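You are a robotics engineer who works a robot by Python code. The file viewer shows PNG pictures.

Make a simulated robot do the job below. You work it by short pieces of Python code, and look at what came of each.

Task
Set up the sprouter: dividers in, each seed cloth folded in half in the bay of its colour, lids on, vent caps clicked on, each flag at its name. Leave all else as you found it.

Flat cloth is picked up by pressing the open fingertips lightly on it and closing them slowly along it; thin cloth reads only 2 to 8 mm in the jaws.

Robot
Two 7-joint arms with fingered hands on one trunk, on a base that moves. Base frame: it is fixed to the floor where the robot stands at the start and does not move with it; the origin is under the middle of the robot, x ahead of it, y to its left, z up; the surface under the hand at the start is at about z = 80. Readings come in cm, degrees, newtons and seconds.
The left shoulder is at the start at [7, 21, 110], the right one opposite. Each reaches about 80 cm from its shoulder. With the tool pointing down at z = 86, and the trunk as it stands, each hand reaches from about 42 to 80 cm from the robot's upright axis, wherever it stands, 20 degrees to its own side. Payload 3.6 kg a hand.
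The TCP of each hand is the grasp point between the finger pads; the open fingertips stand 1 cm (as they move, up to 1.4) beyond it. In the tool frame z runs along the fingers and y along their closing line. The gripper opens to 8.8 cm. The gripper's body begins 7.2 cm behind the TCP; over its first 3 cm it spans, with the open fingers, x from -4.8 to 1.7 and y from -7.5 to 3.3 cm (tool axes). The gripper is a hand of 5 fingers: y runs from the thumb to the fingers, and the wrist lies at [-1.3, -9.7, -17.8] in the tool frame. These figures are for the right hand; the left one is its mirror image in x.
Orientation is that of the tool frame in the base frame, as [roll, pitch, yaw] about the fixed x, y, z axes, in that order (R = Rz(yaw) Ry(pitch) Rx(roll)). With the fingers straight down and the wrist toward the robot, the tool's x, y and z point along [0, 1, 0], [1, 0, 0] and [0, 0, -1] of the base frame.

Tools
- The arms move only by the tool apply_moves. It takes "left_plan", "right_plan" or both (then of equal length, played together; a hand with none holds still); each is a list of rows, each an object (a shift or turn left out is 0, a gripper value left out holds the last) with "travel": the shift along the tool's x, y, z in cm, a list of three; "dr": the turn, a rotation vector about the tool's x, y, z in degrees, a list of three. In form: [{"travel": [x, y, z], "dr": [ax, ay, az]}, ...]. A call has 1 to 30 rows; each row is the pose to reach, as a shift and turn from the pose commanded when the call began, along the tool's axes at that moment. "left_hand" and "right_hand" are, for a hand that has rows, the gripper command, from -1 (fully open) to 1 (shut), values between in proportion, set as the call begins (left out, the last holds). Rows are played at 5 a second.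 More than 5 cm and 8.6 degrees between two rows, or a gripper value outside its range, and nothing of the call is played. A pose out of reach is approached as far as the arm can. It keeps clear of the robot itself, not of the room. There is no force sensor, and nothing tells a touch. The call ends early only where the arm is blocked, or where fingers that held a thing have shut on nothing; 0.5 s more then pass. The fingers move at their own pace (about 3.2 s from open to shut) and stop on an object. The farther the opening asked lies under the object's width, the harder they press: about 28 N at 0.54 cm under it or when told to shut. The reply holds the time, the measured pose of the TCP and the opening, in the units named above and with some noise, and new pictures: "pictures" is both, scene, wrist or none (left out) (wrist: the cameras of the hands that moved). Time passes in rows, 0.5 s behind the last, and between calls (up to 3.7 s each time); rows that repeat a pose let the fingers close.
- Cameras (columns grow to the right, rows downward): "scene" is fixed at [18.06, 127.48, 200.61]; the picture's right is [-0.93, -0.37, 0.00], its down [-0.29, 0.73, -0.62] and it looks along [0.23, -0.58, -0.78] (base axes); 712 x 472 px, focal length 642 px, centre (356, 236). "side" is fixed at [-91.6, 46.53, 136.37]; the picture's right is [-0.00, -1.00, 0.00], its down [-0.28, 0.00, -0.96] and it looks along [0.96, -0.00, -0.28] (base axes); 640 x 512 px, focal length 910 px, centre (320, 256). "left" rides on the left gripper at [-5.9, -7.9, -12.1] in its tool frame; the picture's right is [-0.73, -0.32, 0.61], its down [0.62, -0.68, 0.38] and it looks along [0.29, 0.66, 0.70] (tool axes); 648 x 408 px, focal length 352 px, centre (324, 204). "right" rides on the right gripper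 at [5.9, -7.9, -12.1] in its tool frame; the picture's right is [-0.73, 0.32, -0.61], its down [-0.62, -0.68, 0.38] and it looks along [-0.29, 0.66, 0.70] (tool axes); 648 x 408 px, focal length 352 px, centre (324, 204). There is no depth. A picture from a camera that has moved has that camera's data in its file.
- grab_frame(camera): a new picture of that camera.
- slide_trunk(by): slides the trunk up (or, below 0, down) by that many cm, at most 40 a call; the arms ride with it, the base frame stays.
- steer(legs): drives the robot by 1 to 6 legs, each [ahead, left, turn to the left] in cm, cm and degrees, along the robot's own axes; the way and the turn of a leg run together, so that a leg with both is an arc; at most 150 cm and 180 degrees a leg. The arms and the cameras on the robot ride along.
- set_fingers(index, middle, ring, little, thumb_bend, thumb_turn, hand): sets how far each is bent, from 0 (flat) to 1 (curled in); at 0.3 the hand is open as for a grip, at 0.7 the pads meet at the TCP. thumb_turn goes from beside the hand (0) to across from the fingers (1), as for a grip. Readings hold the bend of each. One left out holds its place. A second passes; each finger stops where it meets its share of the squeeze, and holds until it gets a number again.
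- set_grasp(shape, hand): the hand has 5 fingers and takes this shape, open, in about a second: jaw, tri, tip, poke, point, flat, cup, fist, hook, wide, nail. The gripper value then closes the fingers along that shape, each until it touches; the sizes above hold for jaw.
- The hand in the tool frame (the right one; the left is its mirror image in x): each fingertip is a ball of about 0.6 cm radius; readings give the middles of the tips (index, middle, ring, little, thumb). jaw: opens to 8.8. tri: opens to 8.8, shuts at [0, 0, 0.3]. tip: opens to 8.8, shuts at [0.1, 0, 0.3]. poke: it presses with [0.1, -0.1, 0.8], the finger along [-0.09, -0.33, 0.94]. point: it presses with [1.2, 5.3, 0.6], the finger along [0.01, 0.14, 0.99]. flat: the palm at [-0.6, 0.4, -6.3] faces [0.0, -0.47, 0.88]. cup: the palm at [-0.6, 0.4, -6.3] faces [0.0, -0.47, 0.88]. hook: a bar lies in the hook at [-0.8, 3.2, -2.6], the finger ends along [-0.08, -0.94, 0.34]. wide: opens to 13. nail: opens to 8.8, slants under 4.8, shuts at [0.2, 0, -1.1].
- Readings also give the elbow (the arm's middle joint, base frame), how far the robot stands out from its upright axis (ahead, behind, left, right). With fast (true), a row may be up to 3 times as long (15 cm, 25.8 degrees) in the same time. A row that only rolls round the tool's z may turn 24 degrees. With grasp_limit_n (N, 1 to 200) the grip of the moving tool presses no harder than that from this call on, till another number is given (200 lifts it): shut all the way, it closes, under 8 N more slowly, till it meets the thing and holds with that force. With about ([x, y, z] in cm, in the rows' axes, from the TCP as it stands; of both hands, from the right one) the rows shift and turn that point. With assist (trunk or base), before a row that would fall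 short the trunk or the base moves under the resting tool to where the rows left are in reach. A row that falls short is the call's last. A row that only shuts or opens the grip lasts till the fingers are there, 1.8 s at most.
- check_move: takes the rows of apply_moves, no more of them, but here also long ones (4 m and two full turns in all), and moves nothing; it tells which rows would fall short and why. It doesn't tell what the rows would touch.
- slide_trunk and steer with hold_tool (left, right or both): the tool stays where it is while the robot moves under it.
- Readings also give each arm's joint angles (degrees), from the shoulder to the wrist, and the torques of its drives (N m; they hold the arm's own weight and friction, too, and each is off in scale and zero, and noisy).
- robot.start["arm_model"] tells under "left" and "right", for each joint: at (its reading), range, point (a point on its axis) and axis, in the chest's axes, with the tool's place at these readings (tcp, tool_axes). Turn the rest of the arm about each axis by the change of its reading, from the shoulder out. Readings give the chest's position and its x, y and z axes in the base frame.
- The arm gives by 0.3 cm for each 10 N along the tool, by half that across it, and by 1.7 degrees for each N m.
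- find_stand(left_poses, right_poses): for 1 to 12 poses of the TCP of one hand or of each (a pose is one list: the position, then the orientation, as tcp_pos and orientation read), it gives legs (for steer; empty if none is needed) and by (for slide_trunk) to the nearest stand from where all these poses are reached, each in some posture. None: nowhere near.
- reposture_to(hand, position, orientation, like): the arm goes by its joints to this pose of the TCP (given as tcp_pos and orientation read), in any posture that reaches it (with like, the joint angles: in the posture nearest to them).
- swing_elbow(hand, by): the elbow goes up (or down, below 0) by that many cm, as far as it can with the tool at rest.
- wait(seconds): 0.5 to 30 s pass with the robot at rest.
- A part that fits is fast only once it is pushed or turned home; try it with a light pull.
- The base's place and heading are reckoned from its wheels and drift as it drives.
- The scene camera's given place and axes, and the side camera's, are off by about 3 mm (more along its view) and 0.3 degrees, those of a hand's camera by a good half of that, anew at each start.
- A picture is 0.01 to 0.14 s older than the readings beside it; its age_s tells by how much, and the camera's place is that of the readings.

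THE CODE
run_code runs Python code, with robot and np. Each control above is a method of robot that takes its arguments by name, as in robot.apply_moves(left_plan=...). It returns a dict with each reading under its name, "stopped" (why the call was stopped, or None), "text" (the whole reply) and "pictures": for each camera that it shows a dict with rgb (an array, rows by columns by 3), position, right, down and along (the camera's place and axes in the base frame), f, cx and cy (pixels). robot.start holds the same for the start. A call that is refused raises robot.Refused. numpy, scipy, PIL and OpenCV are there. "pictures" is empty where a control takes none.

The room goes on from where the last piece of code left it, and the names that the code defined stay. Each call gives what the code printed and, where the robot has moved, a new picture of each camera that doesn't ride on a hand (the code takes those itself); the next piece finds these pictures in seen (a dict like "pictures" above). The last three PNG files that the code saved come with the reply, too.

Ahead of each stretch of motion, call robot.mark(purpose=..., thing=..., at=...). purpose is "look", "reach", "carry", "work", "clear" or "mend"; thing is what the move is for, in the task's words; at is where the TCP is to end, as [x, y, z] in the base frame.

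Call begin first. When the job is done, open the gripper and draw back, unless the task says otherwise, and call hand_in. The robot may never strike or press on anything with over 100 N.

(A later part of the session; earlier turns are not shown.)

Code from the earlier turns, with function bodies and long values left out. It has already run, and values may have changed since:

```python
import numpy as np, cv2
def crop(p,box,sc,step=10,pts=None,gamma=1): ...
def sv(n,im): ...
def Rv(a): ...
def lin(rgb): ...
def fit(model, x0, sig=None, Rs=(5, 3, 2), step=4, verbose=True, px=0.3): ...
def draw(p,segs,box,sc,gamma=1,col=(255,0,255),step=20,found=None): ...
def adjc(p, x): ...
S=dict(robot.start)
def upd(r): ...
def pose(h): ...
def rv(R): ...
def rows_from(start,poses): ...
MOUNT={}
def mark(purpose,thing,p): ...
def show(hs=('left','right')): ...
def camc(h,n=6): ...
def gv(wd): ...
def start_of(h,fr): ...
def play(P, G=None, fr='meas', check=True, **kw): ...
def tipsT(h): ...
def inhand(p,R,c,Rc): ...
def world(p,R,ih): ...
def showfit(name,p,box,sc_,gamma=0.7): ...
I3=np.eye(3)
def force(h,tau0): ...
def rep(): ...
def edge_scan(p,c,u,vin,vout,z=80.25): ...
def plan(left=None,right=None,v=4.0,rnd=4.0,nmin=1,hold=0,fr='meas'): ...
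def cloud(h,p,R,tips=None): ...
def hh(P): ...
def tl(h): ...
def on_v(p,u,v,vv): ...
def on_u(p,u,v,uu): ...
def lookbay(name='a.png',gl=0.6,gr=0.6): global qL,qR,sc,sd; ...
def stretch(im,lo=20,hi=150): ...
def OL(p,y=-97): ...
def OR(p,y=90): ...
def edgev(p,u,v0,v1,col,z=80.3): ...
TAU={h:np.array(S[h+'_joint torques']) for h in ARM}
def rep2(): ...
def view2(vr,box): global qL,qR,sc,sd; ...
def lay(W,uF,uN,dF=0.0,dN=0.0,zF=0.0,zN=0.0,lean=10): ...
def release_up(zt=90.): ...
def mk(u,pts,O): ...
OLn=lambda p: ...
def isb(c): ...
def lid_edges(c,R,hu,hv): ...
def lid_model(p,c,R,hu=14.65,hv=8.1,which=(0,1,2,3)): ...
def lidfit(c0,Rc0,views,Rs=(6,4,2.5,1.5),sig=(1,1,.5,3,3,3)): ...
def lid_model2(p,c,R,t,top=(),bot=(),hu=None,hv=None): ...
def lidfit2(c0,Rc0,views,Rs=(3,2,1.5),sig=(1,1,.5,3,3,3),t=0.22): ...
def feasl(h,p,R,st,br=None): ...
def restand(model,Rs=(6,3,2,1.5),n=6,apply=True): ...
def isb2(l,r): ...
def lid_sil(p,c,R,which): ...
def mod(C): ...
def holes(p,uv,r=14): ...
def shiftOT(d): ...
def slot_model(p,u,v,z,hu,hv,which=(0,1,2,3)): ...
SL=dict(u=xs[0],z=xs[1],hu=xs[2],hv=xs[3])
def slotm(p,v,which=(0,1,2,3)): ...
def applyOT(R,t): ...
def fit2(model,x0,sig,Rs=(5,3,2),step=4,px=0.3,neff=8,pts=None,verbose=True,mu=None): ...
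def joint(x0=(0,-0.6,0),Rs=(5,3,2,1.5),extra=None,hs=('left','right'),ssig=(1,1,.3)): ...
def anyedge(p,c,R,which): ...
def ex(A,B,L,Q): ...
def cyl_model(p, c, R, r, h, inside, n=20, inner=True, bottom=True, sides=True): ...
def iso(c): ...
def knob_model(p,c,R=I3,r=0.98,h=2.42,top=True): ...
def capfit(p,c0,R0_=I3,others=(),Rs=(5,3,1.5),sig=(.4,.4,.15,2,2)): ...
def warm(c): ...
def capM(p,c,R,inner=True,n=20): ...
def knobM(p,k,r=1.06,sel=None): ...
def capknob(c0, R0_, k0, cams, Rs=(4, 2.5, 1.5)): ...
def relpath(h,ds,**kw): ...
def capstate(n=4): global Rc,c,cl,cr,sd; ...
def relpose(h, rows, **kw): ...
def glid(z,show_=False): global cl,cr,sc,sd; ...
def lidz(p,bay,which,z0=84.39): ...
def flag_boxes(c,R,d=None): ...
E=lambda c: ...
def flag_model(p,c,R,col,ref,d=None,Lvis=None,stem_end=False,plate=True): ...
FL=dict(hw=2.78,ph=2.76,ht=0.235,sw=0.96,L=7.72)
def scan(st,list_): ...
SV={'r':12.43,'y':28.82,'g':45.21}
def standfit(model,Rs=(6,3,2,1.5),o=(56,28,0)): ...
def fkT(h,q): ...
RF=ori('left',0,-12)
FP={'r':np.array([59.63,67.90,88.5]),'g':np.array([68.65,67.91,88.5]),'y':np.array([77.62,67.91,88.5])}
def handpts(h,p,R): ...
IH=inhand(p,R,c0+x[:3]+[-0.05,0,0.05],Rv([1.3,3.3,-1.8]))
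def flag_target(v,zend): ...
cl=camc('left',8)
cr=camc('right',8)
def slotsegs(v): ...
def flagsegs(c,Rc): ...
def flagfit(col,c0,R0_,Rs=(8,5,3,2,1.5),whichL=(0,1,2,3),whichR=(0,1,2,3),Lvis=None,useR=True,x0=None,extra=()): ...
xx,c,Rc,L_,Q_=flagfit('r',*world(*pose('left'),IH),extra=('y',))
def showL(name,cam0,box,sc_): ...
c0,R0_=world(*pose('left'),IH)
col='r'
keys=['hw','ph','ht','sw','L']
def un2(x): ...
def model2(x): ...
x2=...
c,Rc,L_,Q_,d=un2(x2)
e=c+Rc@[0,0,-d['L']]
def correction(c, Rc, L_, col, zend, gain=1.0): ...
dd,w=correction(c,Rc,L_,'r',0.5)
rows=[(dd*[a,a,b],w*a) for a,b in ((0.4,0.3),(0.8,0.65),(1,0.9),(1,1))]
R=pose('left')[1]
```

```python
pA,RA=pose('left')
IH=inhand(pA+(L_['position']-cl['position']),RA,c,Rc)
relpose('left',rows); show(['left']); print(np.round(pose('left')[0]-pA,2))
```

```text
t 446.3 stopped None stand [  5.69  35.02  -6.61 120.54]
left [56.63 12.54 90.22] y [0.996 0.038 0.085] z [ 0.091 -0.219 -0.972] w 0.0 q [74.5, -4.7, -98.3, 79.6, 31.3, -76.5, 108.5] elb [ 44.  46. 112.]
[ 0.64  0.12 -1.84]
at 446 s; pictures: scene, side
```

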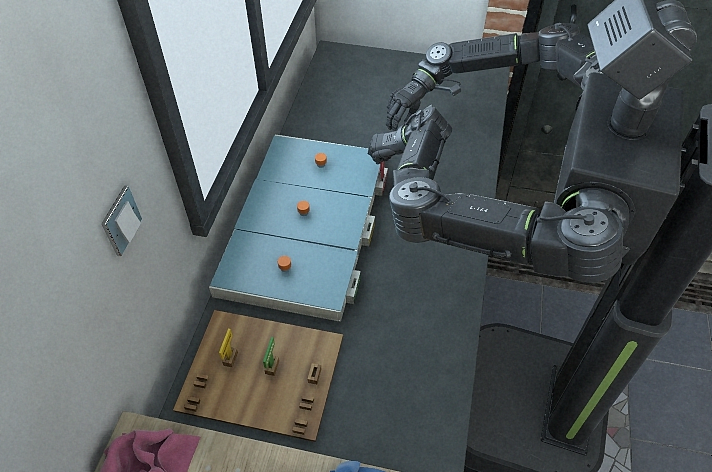

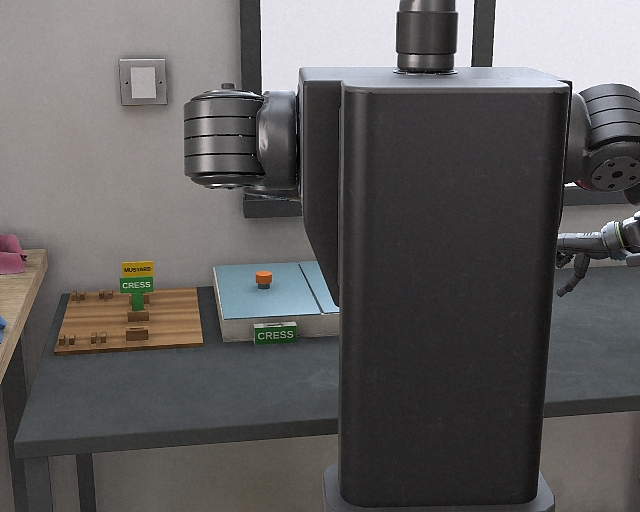

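```python
cl=camc('left',8); cr=camc('right',8)
for p_ in (cl,cr): p_['f32']=lin(p_['rgb'])
pB,RB=pose('left')
x0=np.zeros(18); x0[6:18]=x2[6:18]
c0,R0_=world(pB+[-0.17,-0.03,0.13],RB,IH)
xx,c,Rc,L_,Q_=flagfit('r',c0,R0_,Rs=(4,3,2,1.5),x0=x0,extra=('y',),whichL=(0,1,2,3))
showL('a.png',cl,(290,210,440,360),6); showL('b.png',cr,(170,60,320,220),6)
```

```text
x [-0.022 -0.018  0.028  0.073  0.059  1.659 -0.028  0.014 -0.283 -0.03   0.102  0.067  0.059 -0.16  -0.052  0.1    0.147  0.045] sd [0.028 0.022 0.019 0.148 0.193 0.147 0.065 0.059 0.055 0.176 0.176 0.153 0.052 0.053 0.062 0.12  0.129 0.118] res [(3, 0.08), (0, None), (17, -0.1), (21, -0.12), (0, None), (18, -0.0), (3, -0.14), (16, 0.16), (22, 0.07), (22, 0.18), (5, -0.13), (5, 0.03), (5, -0.87), (24, -0.04), (2, -0.41), (0, None), (15, -0.03), (13, -0.05), (8, 0.08), (21, 0.0), (2, -0.14), (8, 0.62), (32, -0.14), (32, 0.12), (4, -0.5), (9, -0.11), (3, -0.18), (11, 0.04), (3, -0.29), (5, 0.0), (2, -0.11), (6, -0.05)]
end-slot [-0.04  0.02  0.53] rot [0.27 0.5  1.77]
at 446 s; pictures: a.png, b.png
```

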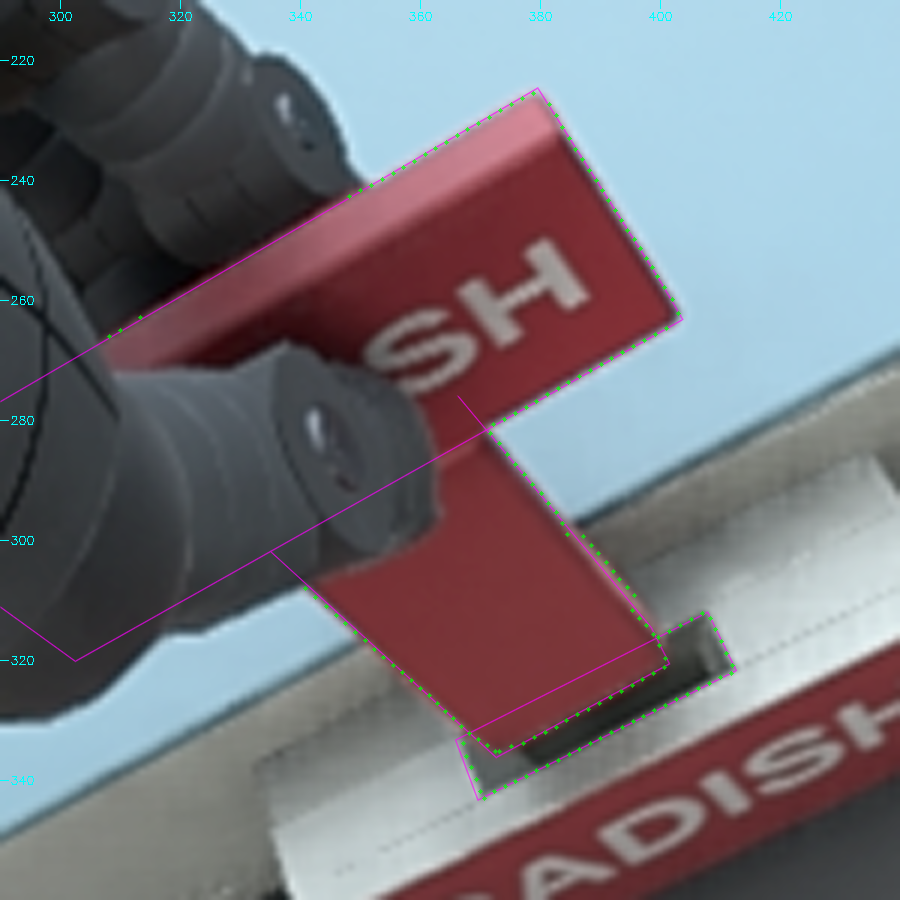

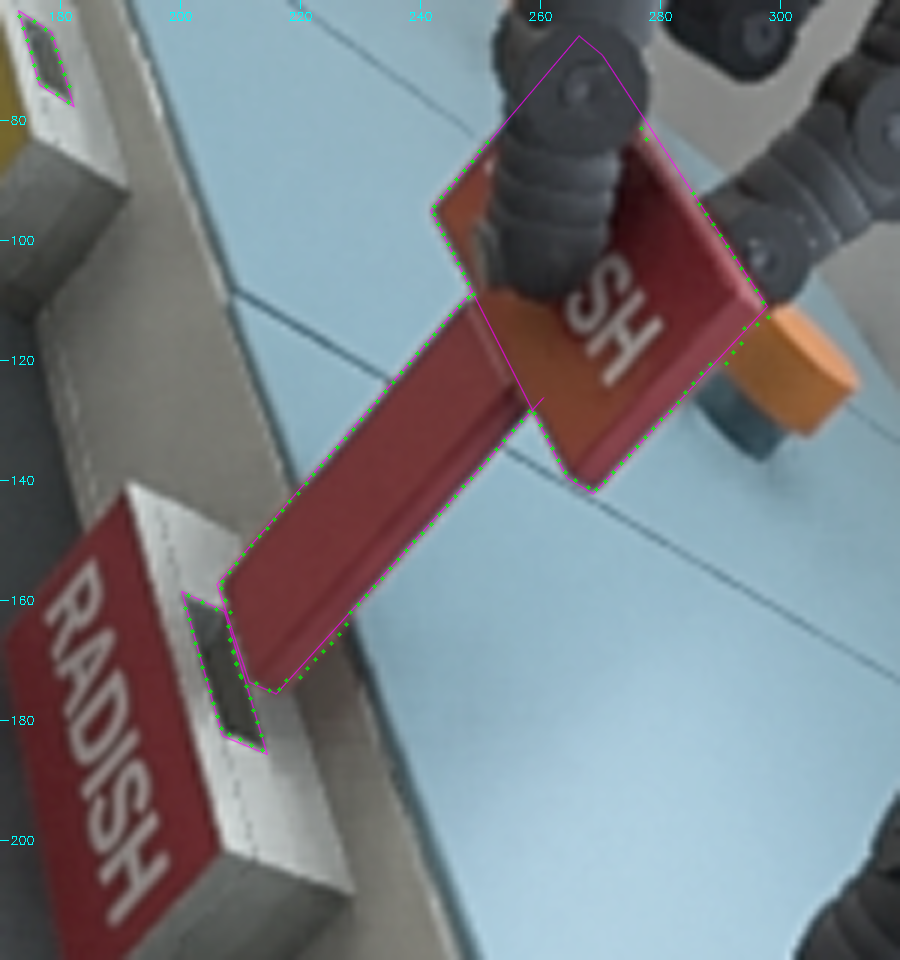

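```python
mark('work','radish flag',pose('left')[0]+[0,0,-3])
TAU['left']=np.array(S['left_joint torques']); pB=pose('left')[0]
w=np.array([0,-0.3,-1.6])
relpose('left',[([0.01,0,-0.2],w*0.7),([0.01,0,-0.5],w),([0.01,0,-0.9],w),([0.01,0,-1.3],w)])
F1=force('left',TAU['left'])[0]; print(np.round(pose('left')[0]-pB,2),F1)
if F1[2]<2.5 and abs(F1[0])<3:
    relpath('left',[[0,0,-0.45],[0,0,-0.9],[0,0,-1.3]])
    print(np.round(pose('left')[0]-pB,2),force('left',TAU['left'])[0])
show(['left'])
```

```text
[-0.03  0.02 -0.7 ] [-0.  -0.2 12.3]
t 447.5 stopped None stand [  5.69  35.02  -6.61 120.49]
left [56.61 12.57 89.52] y [0.995 0.01  0.095] z [ 0.094 -0.23  -0.969] w 0.04 q [71.3, -3.9, -96.1, 79.4, 27.5, -75.5, 105.8] elb [ 43.  47. 110.]
at 447 s; pictures: scene, side
```

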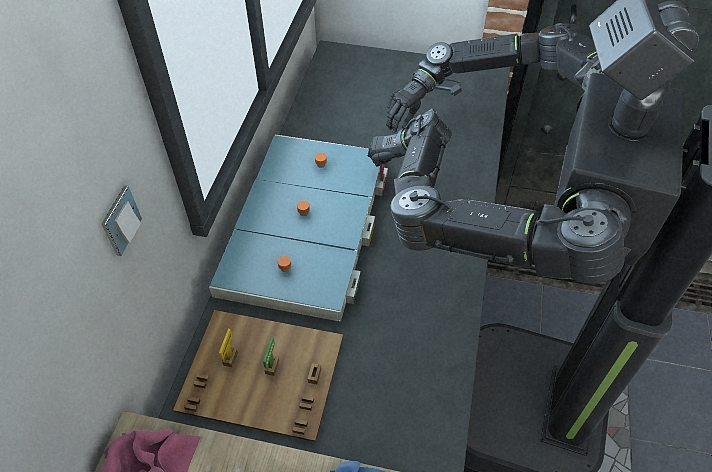

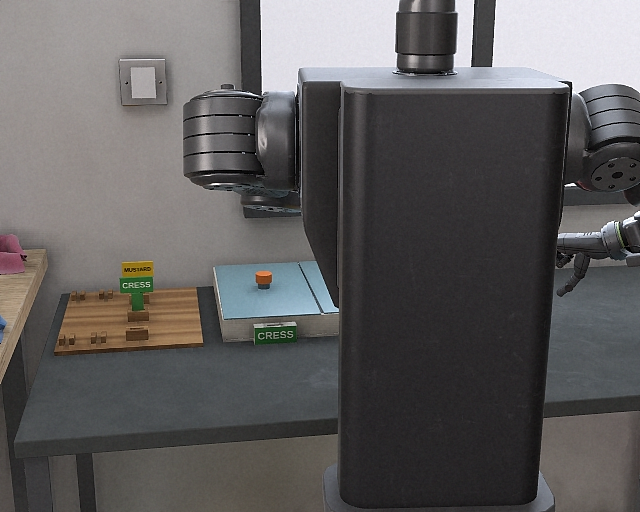

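```python
cl=camc('left',8); cr=camc('right',8)
for p_ in (cl,cr): p_['f32']=lin(p_['rgb'])
c0=c+(pose('left')[0]-pB)
xx2,c2,Rc2,L2,Q2=flagfit('r',c0,I3,Rs=(4,3,2,1.5),x0=np.r_[np.zeros(6),xx[6:]],extra=('y',),Lvis=c0[2]-SL['z']-0.3)
showL('a.png',cl,(290,210,440,360),6); showL('b.png',cr,(170,60,320,220),6)
```

```text
x [-0.034 -0.011  0.211  0.258 -0.913  1.589 -0.003 -0.001 -0.203 -0.187  0.058  0.051  0.038 -0.137 -0.067  0.139  0.196  0.043] sd [0.03  0.022 0.026 0.158 0.236 0.148 0.066 0.06  0.059 0.184 0.182 0.154 0.053 0.058 0.087 0.132 0.135 0.126] res [(2, 0.03), (0, None), (18, 0.0), (23, -0.08), (0, None), (18, -0.03), (18, 0.2), (20, 0.22), (5, -0.17), (6, 0.03), (5, -0.99), (24, -0.03), (2, -0.22), (0, None), (11, 0.04), (12, -0.02), (6, 0.02), (17, 0.08), (27, -0.01), (23, 0.03), (4, -0.34), (3, -0.01), (3, -0.22), (12, 0.09), (3, -0.25), (5, -0.0), (2, -0.24), (6, -0.08)]
end-slot [0.09 0.04 0.05] rot [ 0.26 -0.91  1.59]
at 447 s; pictures: a.png, b.png
```

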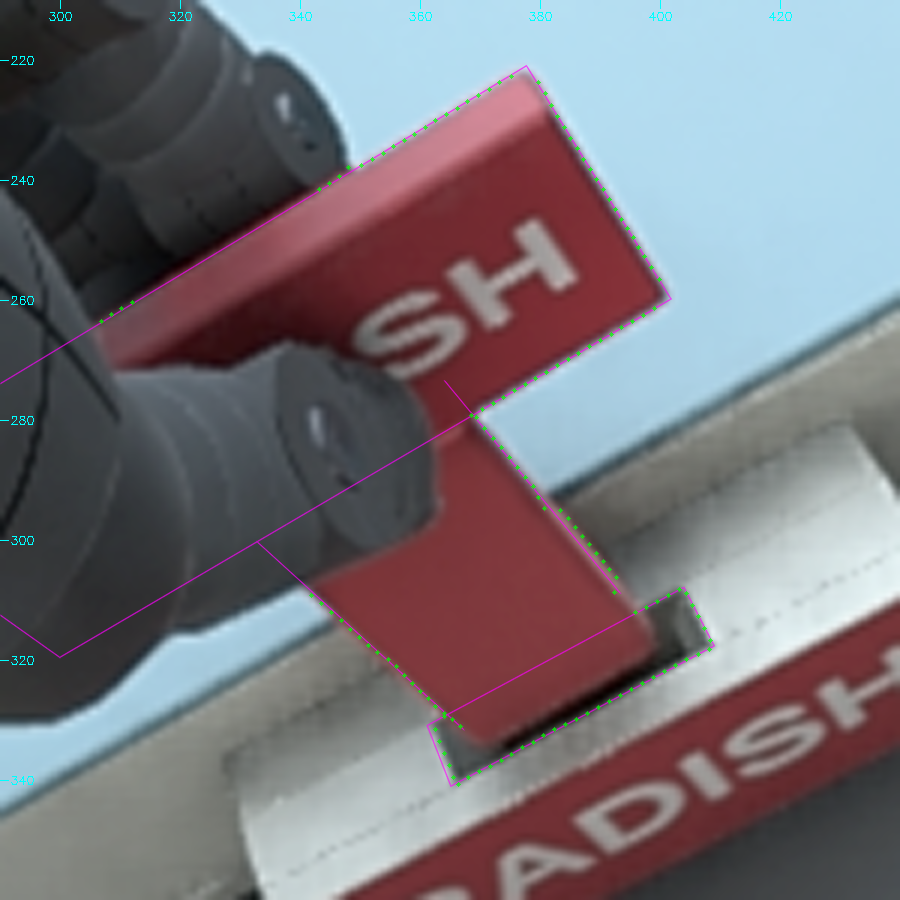

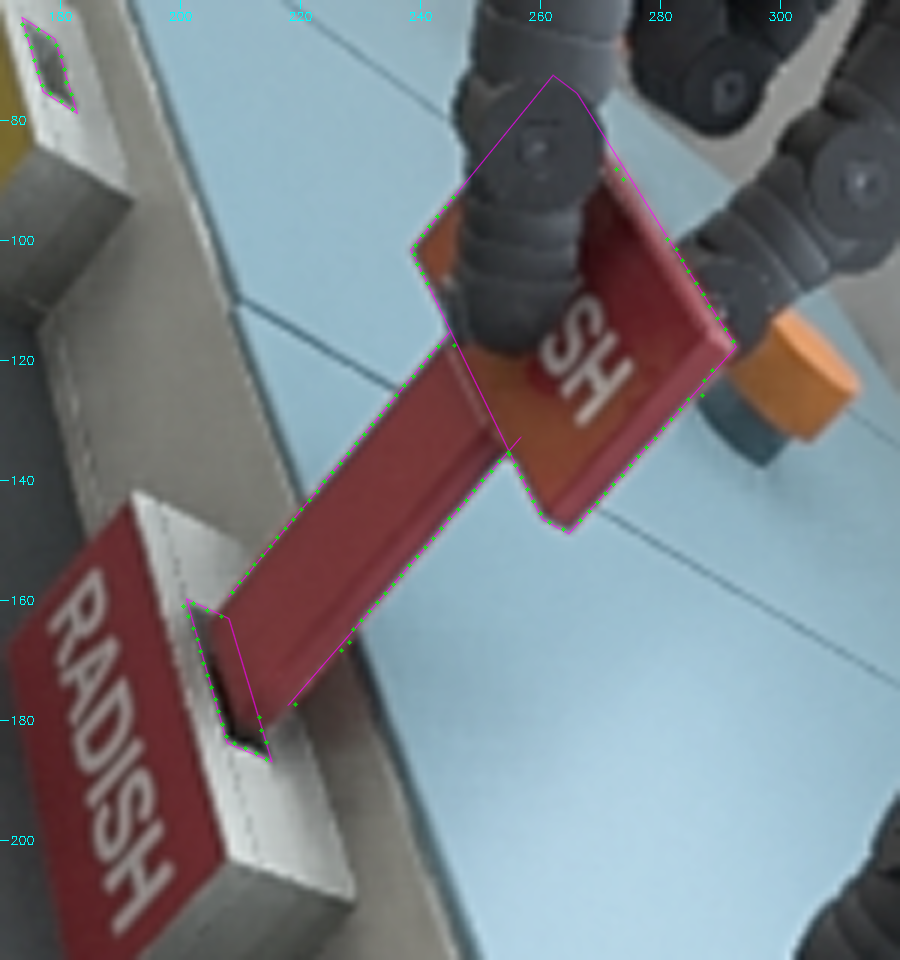

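```python
mark('mend','radish flag',pose('left')[0]+[-0.08,0,0.15])
relpose('left',[([0,0,0.45],[0,0,0]),([-0.02,0,0.75],[0,0.2,-0.5]),([-0.05,0,0.78],[0,0.3,-1.0])])
print(np.round(pose('left')[0]-pB,2),force('left',TAU['left'])[0]); show(['left'])
```

```text
[ 0.02 -0.01 -0.54] [ 1.8 -1.7 -2.5]
t 448.4 stopped None stand [  5.69  35.02  -6.61 120.46]
left [56.65 12.53 89.68] y [ 0.996 -0.004  0.091] z [ 0.088 -0.223 -0.971] w 0.0 q [71.6, -3.7, -95.8, 79.9, 28.2, -75.6, 104.7] elb [ 44.  47. 111.]
at 448 s; pictures: scene, side
```

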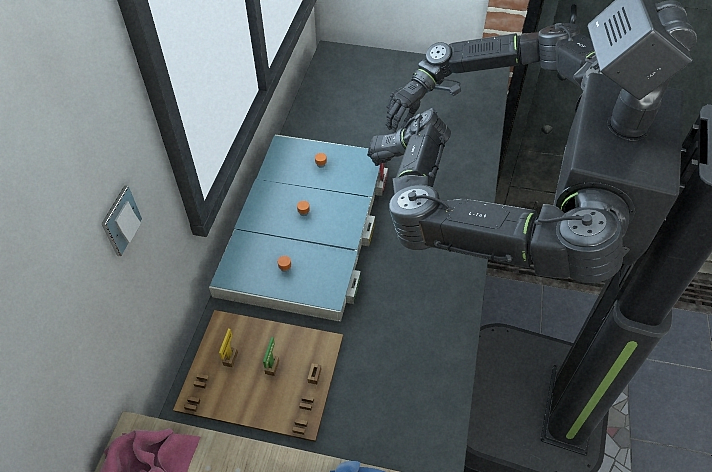

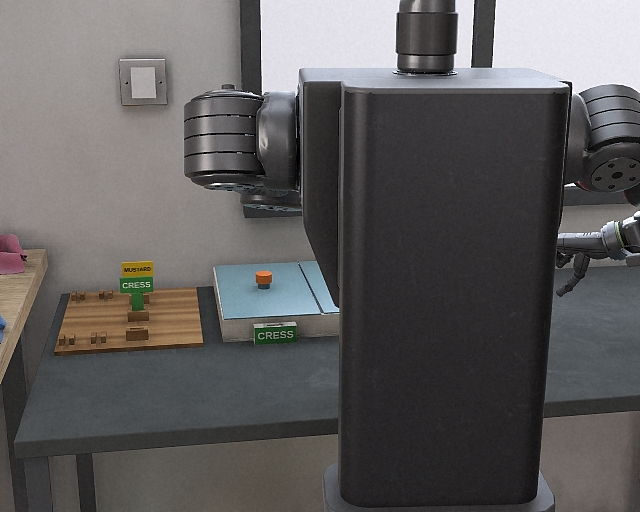

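```python
cl=camc('left',8); cr=camc('right',8)
for p_ in (cl,cr): p_['f32']=lin(p_['rgb'])
xx2,c2,Rc2,L2,Q2=flagfit('r',c2+[-0.05,0,0.12],Rc2,Rs=(3,2,1.5),x0=np.r_[np.zeros(6),xx[6:]],extra=('y',))
showL('a.png',cl,(340,280,430,360),10); showL('b.png',cr,(180,130,250,210),10)
```

```text
x [ 0.14  -0.009 -0.067  0.028  0.775 -1.102 -0.08   0.027 -0.261  0.007  0.209 -0.012  0.073 -0.158 -0.113  0.085  0.153  0.062] sd [0.027 0.021 0.018 0.141 0.192 0.145 0.062 0.057 0.055 0.172 0.172 0.146 0.052 0.05  0.065 0.117 0.131 0.121] res [(2, 0.11), (0, None), (19, -0.11), (21, -0.16), (18, 0.02), (0, None), (3, -0.03), (9, 0.13), (21, 0.13), (22, 0.14), (5, -0.17), (6, 0.05), (5, -0.82), (24, -0.03), (2, -0.14), (0, None), (10, -0.08), (16, -0.06), (5, 0.06), (19, -0.0), (2, -0.43), (4, 0.11), (31, -0.13), (28, 0.12), (4, -0.3), (3, -0.19), (3, -0.19), (12, 0.06), (3, -0.35), (5, -0.04), (2, -0.08), (6, -0.03)]
end-slot [0.07 0.03 0.1 ] rot [ 0.29 -0.14  0.49]
at 448 s; pictures: a.png, b.png
```

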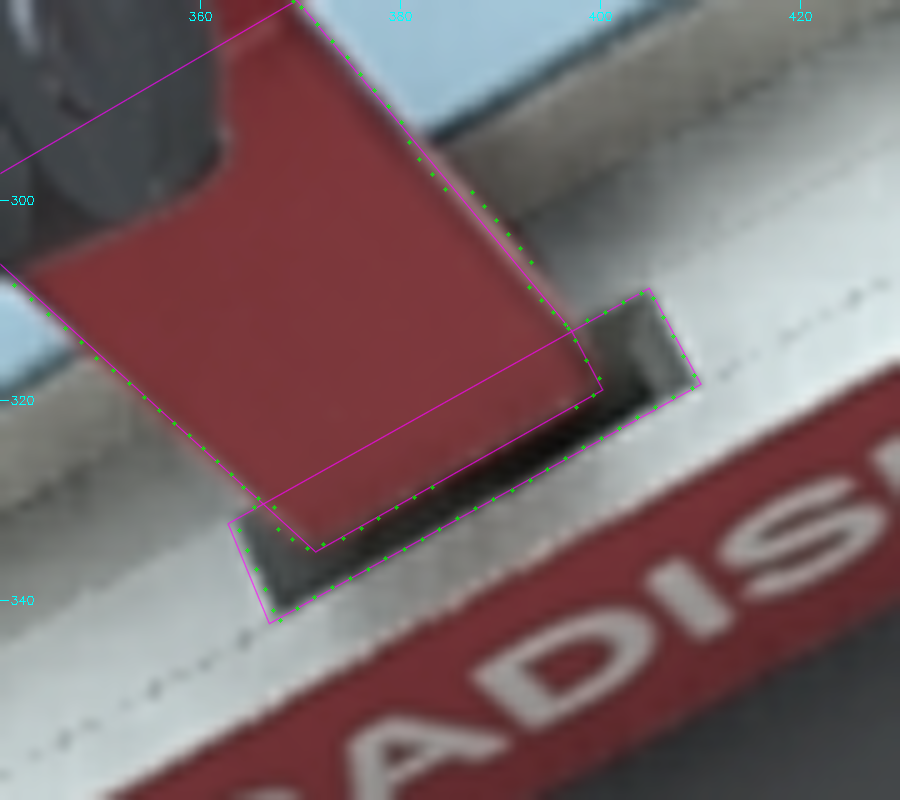

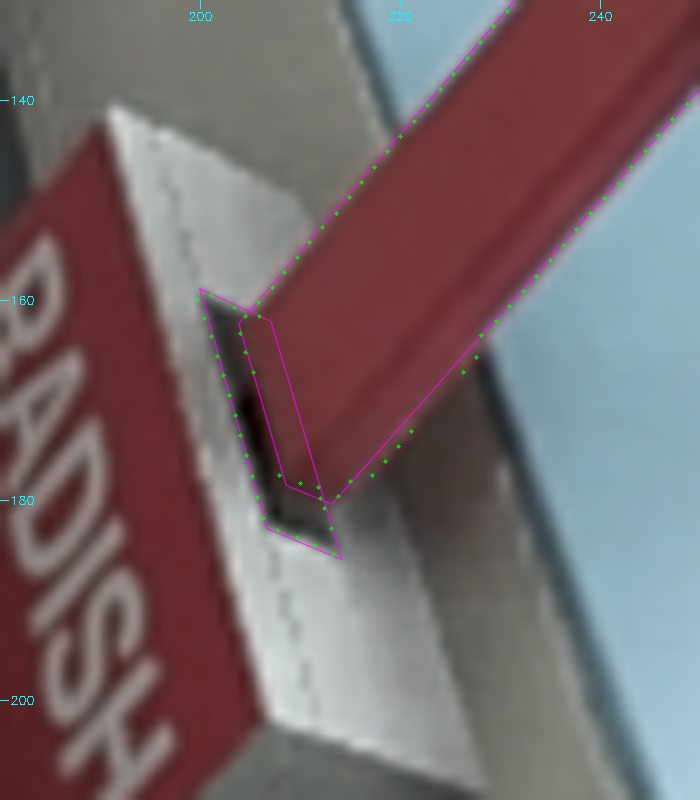

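```python
mark('work','radish flag',pose('left')[0]+[-0.1,0,-2.5])
pC=pose('left')[0]
relpath('left',[[-0.12,0,0],[-0.12,0,-0.1],[-0.12,0,-0.35],[-0.12,0,-0.6]])
F1=force('left',TAU['left'])[0]; print(np.round(pose('left')[0]-pC,2),F1)
if F1[2]<2.5 and (pose('left')[0]-pC)[2]<-0.42:
    relpath('left',[[0,0,-0.45],[0,0,-0.9],[0,0,-1.35]])
    print(np.round(pose('left')[0]-pC,2),force('left',TAU['left'])[0])
show(['left'])
```

```text
[-0.17 -0.03 -0.53] [ 0.9 -0.2 -0.6]
[-0.17 -0.01 -1.94] [ 1.7 -1.  -1.5]
t 450.8 stopped None stand [  5.69  35.02  -6.61 120.47]
left [56.48 12.52 87.74] y [ 0.996 -0.004  0.091] z [ 0.088 -0.223 -0.971] w 0.0 q [69.5, -4.1, -96.9, 78.2, 26.1, -74.0, 105.4] elb [ 43.  47. 110.]
at 451 s; pictures: scene, side
```

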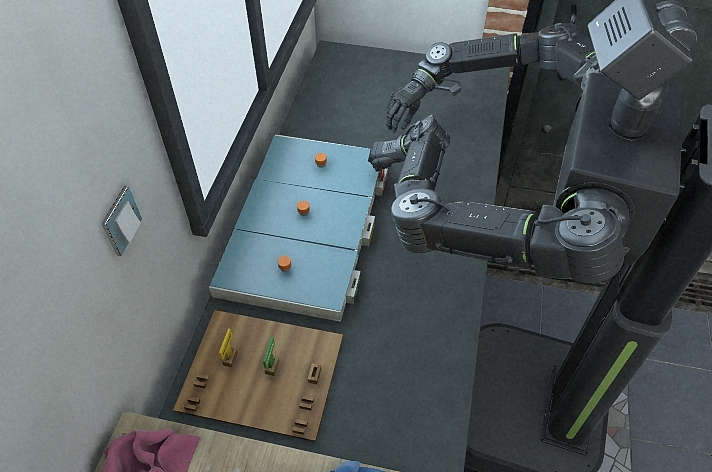

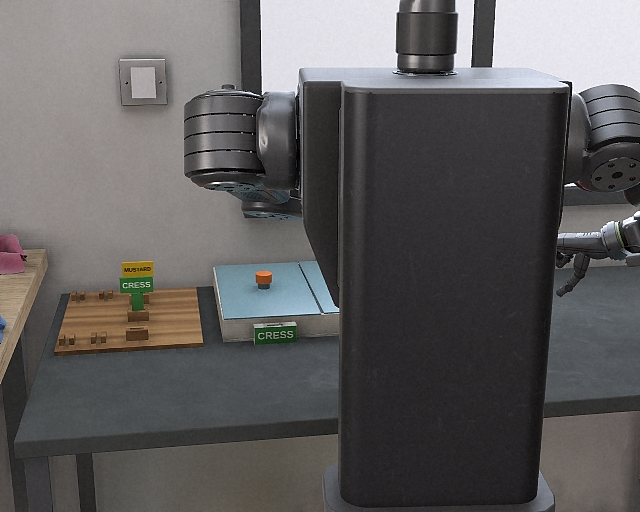

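```python
TAU['left']=np.array(S['left_joint torques'])
relpath('left',[[0.03,0,-0.3],[0.03,0,-0.6],[0.03,0,-0.9]])
F1=force('left',TAU['left'])[0]; print(np.round(pose('left')[0]-pC,2),F1)
if F1[2]<3:
    relpath('left',[[0,0,-0.25],[0,0,-0.45]])
    print(np.round(pose('left')[0]-pC,2),force('left',TAU['left'])[0])
show(['left'])
```

```text
[-0.15  0.01 -2.57] [ 0.6 -1.5  5.6]
t 451.9 stopped None stand [  5.69  35.02  -6.61 120.55]
left [56.5  12.53 87.11] y [ 0.996 -0.005  0.093] z [ 0.09  -0.224 -0.97 ] w 0.0 q [66.7, -4.0, -94.7, 77.2, 23.3, -74.0, 103.4] elb [ 43.  47. 108.]
at 452 s; pictures: scene, side
```

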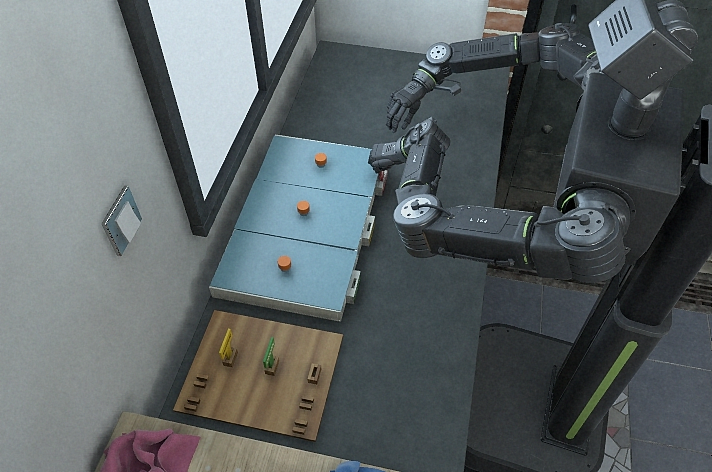

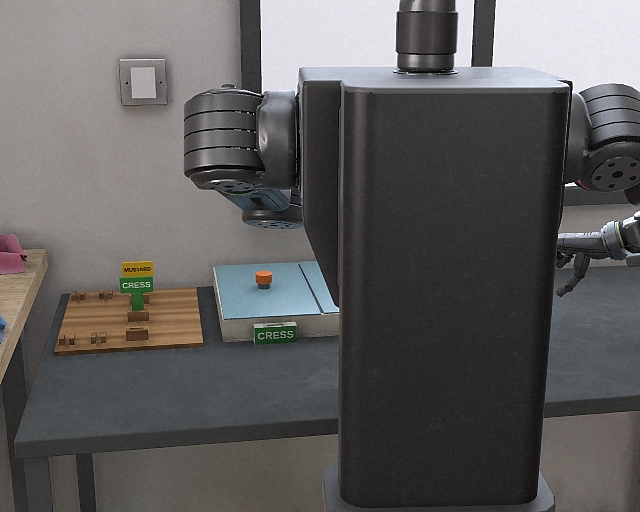

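```python
cl=camc('left',8); cr=camc('right',8)
for p_ in (cl,cr): p_['f32']=lin(p_['rgb'])
c0=c2+(pose('left')[0]-pC)
xx3,c3,Rc3,L3,Q3=flagfit('r',c0,I3,Rs=(4,3,2,1.5),x0=np.r_[np.zeros(6),xx[6:]],extra=('y',),Lvis=c0[2]-SL['z']-0.3)
print(np.round(c3,2))
showL('a.png',cl,(290,210,440,360),6); showL('b.png',cr,(160,80,310,230),6)
```

```text
x [-0.011  0.046  0.06  -0.788 -1.065 -1.142 -0.023 -0.035 -0.244 -0.128  0.048 -0.05   0.07  -0.139 -0.075  0.111  0.129  0.074] sd [0.025 0.017 0.021 0.179 0.28  0.165 0.067 0.059 0.058 0.197 0.201 0.159 0.056 0.058 0.098 0.136 0.142 0.134] res [(3, 0.08), (0, None), (16, 0.11), (19, -0.01), (0, None), (17, -0.04), (7, 0.14), (7, 0.82), (5, -0.14), (5, 0.12), (5, -1.0), (26, -0.06), (2, -0.14), (0, None), (7, -0.08), (21, -0.15), (2, -0.08), (19, -0.01), (13, 0.11), (11, 0.83), (4, -0.24), (4, -0.1), (3, -0.26), (12, 0.21), (3, -0.22), (5, 0.05), (2, -0.14), (6, 0.01)]
end-slot [ 0.03 -0.06 -2.41] rot [-0.79 -1.07 -1.14]
[56.29 12.48 88.6 ]
at 452 s; pictures: a.png, b.png
```

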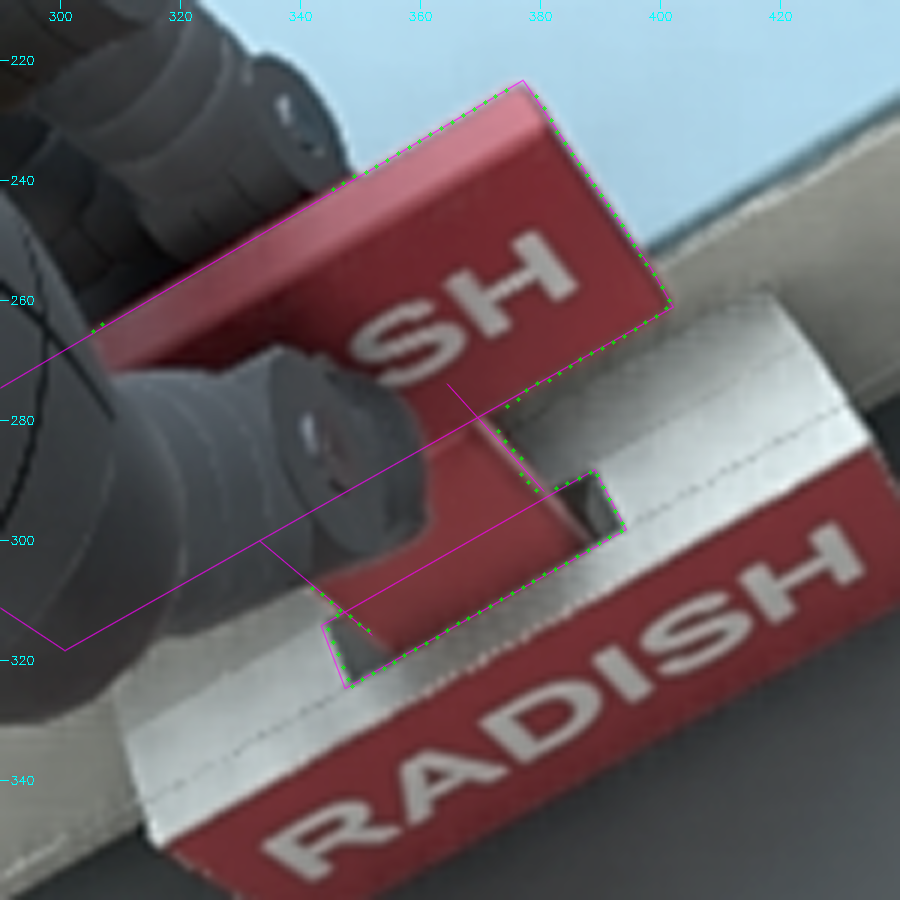

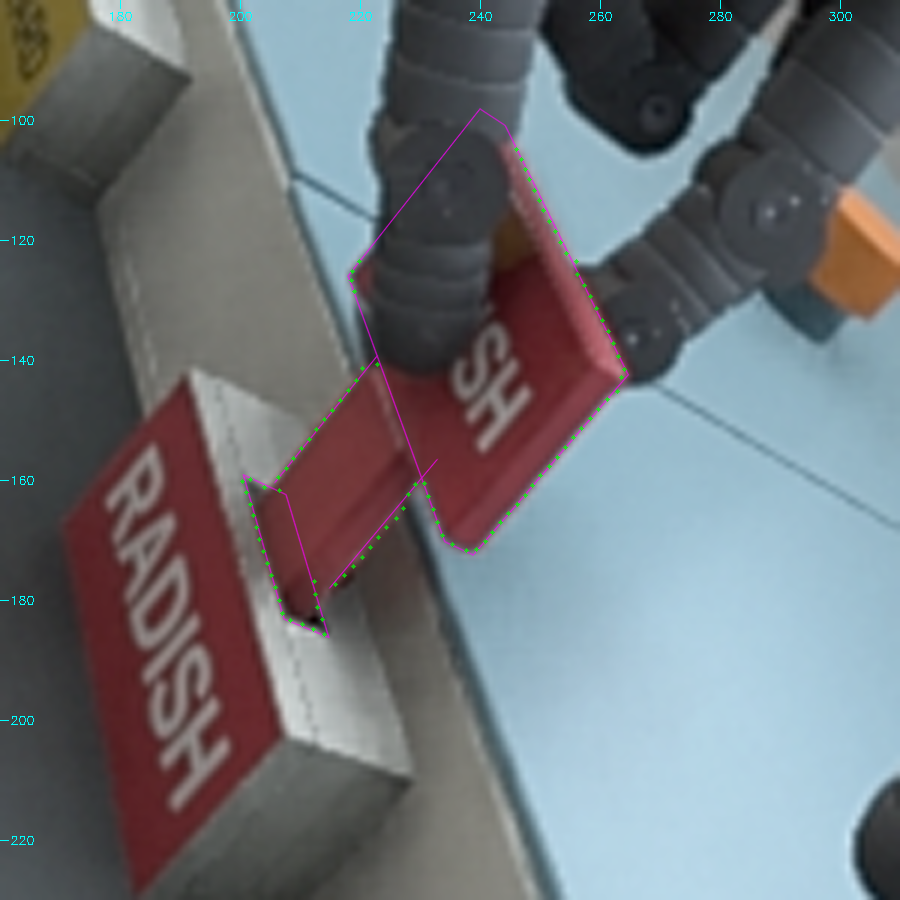

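```python
p,R=pose('left')
mark('clear','radish flag',p+[0,0,4.5])
relpath('left',[[0,0,0.15],[0,0,0.25],[0,0,0.25],[0,0,0.3],[0,0,0.5]],left_hand=gv(2.2))
show(['left']); print(np.round(tipsT('left'),2))
p,R=pose('left')
pg=np.array([77.65,67.9,87.6])
P=plan(left=[(p+[0,0,5],R,2.5),(np.array([60,30,94.5]),RF),(pg+[-3,-6,7],RF),(pg+[0,0,4.5],RF,3.0),(pg,RF,1.5)],v=4.2,rnd=2.5)
print(len(P['left'])); print(np.round([q[0] for q in P['left']],1).tolist())
print(robot.check_move(left_plan=rows_from(start_of('left','meas'),P['left']))['text'])
```

```text
t 453.4 stopped None stand [  5.69  35.02  -6.61 120.53]
left [56.5  12.57 87.33] y [ 0.996 -0.004  0.091] z [ 0.088 -0.223 -0.971] w 2.02 q [66.8, -3.9, -94.4, 77.7, 23.5, -74.5, 103.3] elb [ 43.  47. 108.]
[[58.2  11.73 87.29]
 [58.17 13.25 86.9 ]
 [55.52 15.66 91.34]
 [55.36 16.8  91.83]
 [54.73 12.47 86.89]]
20
[[56.5, 12.6, 88.9], [56.6, 13.0, 91.5], [57.3, 16.3, 92.8], [58.1, 20.4, 93.3], [58.9, 24.4, 93.8], [59.7, 28.4, 94.3], [61.1, 32.3, 94.5], [62.8, 36.1, 94.5], [64.5, 39.9, 94.5], [66.3, 43.7, 94.5], [68.0, 47.4, 94.6], [69.7, 51.2, 94.6], [71.5, 55.0, 94.6], [73.2, 58.7, 94.6], [74.8, 62.2, 94.3], [76.1, 64.9, 93.4], [77.3, 67.1, 92.1], [77.6, 67.9, 90.3], [77.6, 67.9, 88.8], [77.6, 67.9, 87.6]]
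every row is in reach
left fingertips at the last pose, as now bent (base frame): [[67.3, 80.2, 87.1], [67.1, 81.6, 86.8], [64.4, 83.5, 91.5], [64.1, 84.6, 92.0], [63.8, 80.3, 87.0]]
at 453 s; pictures: scene, side
```

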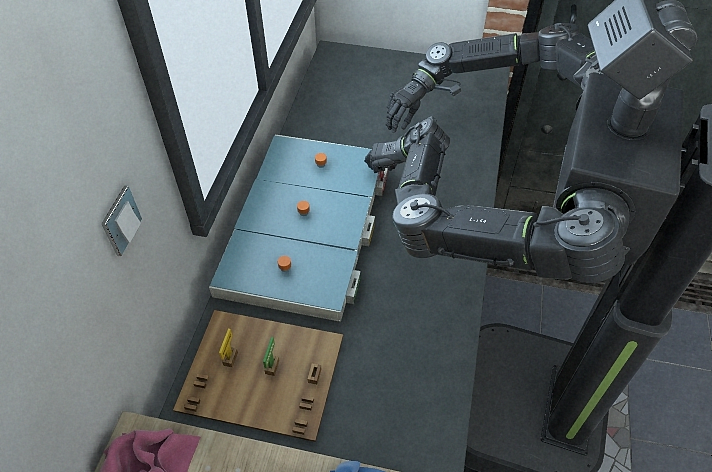

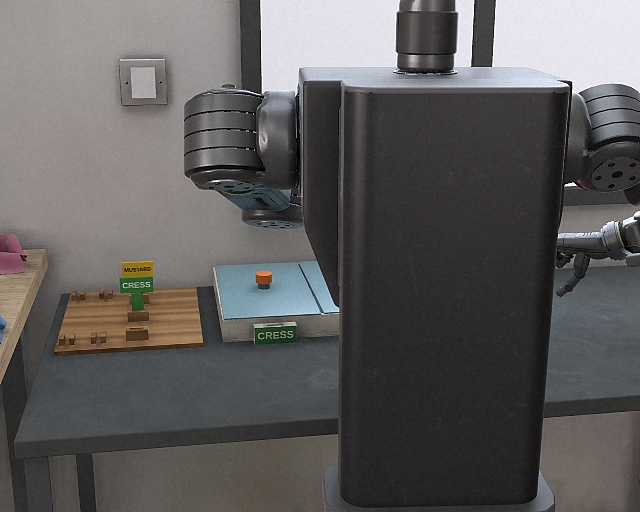

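```python
mark('reach','mustard flag',pg)
P=plan(left=[(p+[0,0,5],R,2.0),(np.array([60,30,94.5]),RF),(pg+[-3,-6,6.5],RF),(pg+[0,0,3.3],RF,2.5)],v=4.2,rnd=2.5)
play(P); show(['left'])
```

```text
t 458.5 stopped None stand [  5.69  35.02  -6.61 120.56]
left [77.91 67.81 90.74] y [ 1.    -0.01  -0.004] z [-0.006 -0.211 -0.977] w 2.05 q [78.1, 48.3, -94.7, 48.5, 103.1, -36.7, 4.4] elb [ 40.  73. 116.]
at 458 s; pictures: scene, side
```

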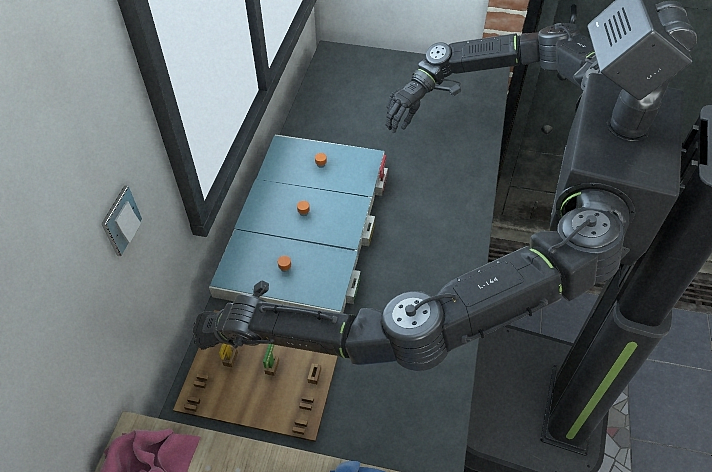

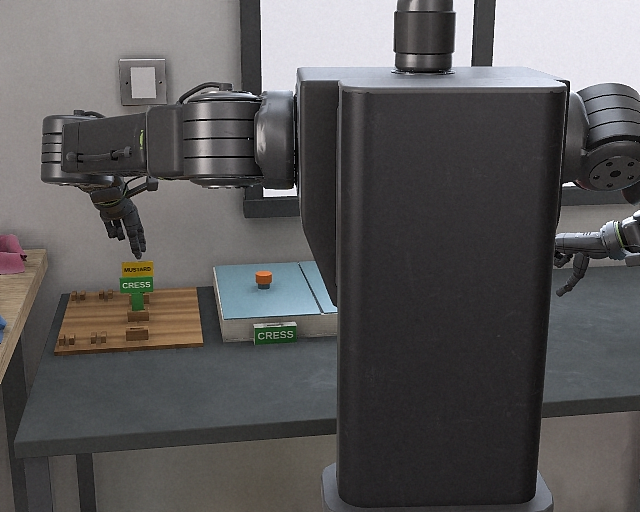

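```python
cl=camc('left',8); cr=camc('right',8)
for p_ in (cl,cr): p_['f32']=lin(p_['rgb'])
c0=FP['y']
x=fit2(lambda x: flag_model(cl,c0+x[:3],Rv(x[3:6]),'y',(c0,I3),Lvis=6.2),np.zeros(6),sig=[.3,.3,.06,1,1,2],Rs=(6,3,2),step=2)
showfit('a.png',cl,(250,190,470,408),4)
sv('b.png',crop(cr,(130,0,350,240),4))
print(np.round(c0+x[:3],2))
```

```text
x [-0.08  -0.034  0.151 -0.235  2.035  1.947] sd [0.026 0.008 0.052 0.175 0.285 0.425] res [(3, -0.02), (0, None), (15, -0.07), (25, 0.08), (0, None), (13, 0.09), (7, 0.39), (6, 0.41)]
[77.54 67.88 88.65]
at 458 s; pictures: a.png, b.png
```

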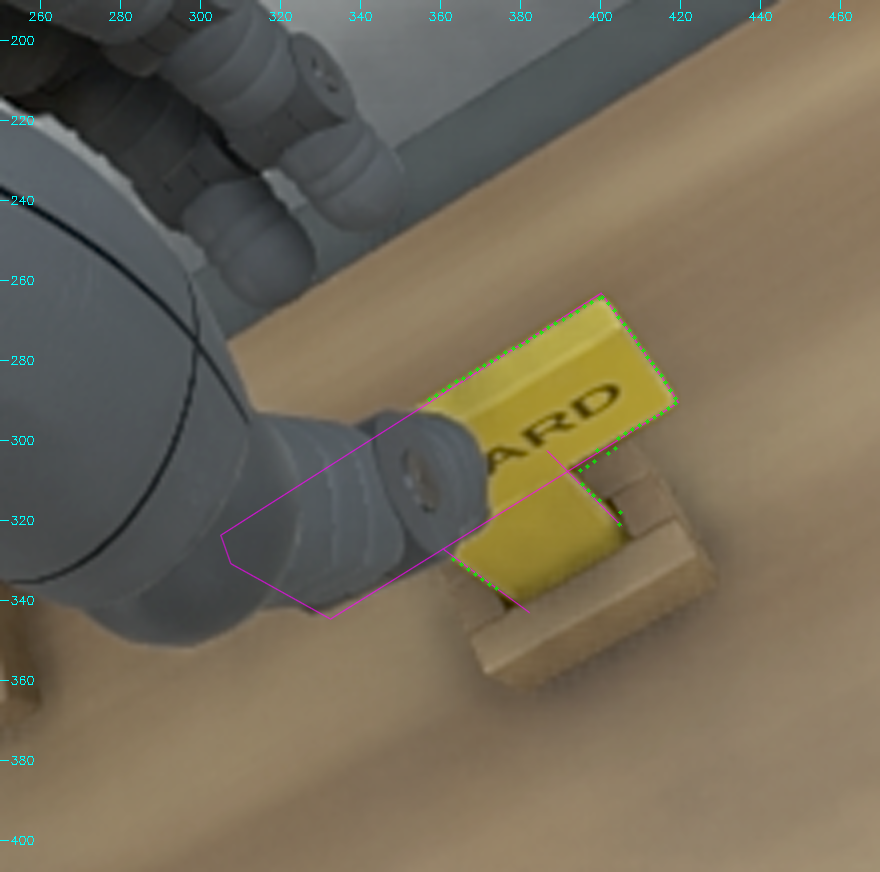

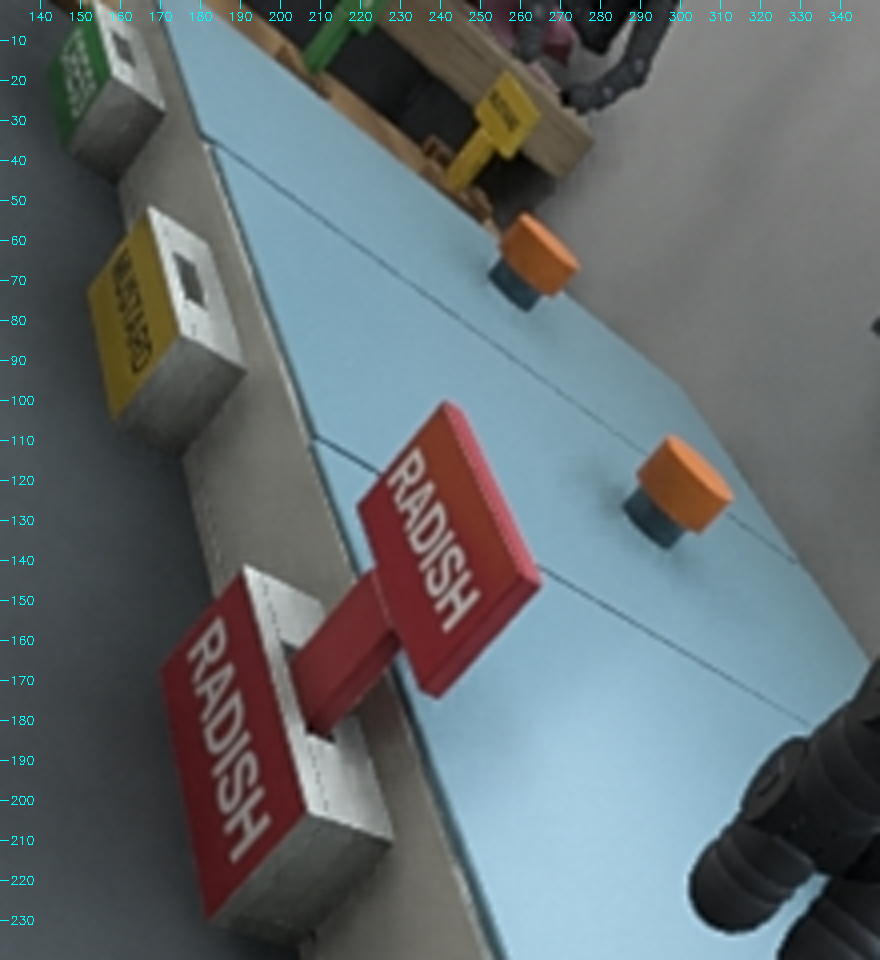

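```python
relpath('left',[[-0.03,0,-0.8],[-0.05,0,-1.9],[-0.05,0,-2.8],[-0.05,0,-3.3]])
show(['left']); print(np.round(tipsT('left'),2))
TAU['left']=np.array(S['left_joint torques'])
p=pose('left')[0]
if abs(p[0]-77.6)<0.3 and abs(p[2]-87.6)<0.3:
    relpath('left',[[0,0,0]]*4,left_hand=1,grasp_limit_n=10)
    show(['left']); print(force('left',TAU['left'])[0]); print(np.round(tipsT('left'),2))
```

```text
t 459.8 stopped None stand [  5.69  35.02  -6.61 120.56]
left [77.88 67.8  87.43] y [ 1.    -0.01  -0.004] z [-0.006 -0.213 -0.977] w 2.05 q [73.3, 45.5, -91.9, 43.4, 105.3, -34.6, -0.4] elb [ 40.  72. 114.]
[[79.57 66.96 87.21]
 [79.51 68.48 86.85]
 [77.3  70.85 91.54]
 [77.16 71.81 91.87]
 [76.07 67.72 87.16]]
t 461.7 stopped None stand [  5.69  35.02  -6.61 120.56]
left [77.87 67.8  87.43] y [ 1.    -0.008 -0.004] z [-0.005 -0.213 -0.977] w 0.0 q [73.3, 45.6, -92.0, 43.6, 105.2, -34.5, -0.2] elb [ 40.  72. 114.]
[-0.2  0.5 -0.1]
[[78.31 66.78 87.19]
 [78.41 68.45 86.98]
 [77.28 70.97 92.04]
 [77.35 71.97 92.31]
 [77.02 67.66 87.12]]
at 462 s; pictures: scene, side
```

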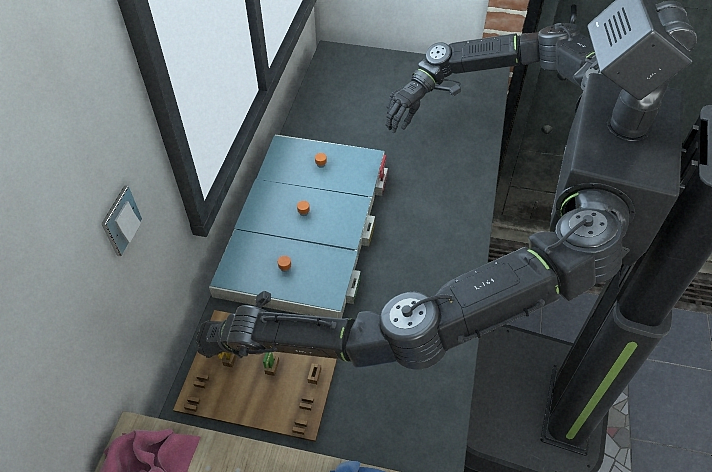

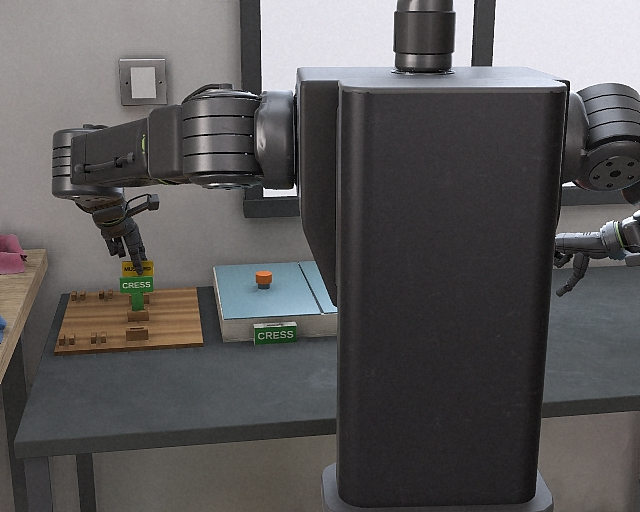

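```python
cl=camc('left',6); cl['f32']=lin(cl['rgb'])
c0=FP['y']
x=fit2(lambda x: flag_model(cl,c0+x[:3],Rv(x[3:6]),'y',(c0,I3),Lvis=6.2),np.zeros(6),sig=[.3,.3,.08,1.5,1.5,2],Rs=(6,3,2),step=2)
showfit('a.png',cl,(250,170,470,390),4)
```

```text
x [ 0.2   -0.049  0.327 -0.048  3.783 -2.786] sd [0.042 0.007 0.063 0.161 0.344 0.276] res [(3, 0.03), (0, None), (17, -0.1), (28, -0.05), (0, None), (18, 0.04), (9, 0.56), (11, 0.54)]
at 462 s; pictures: a.png
```

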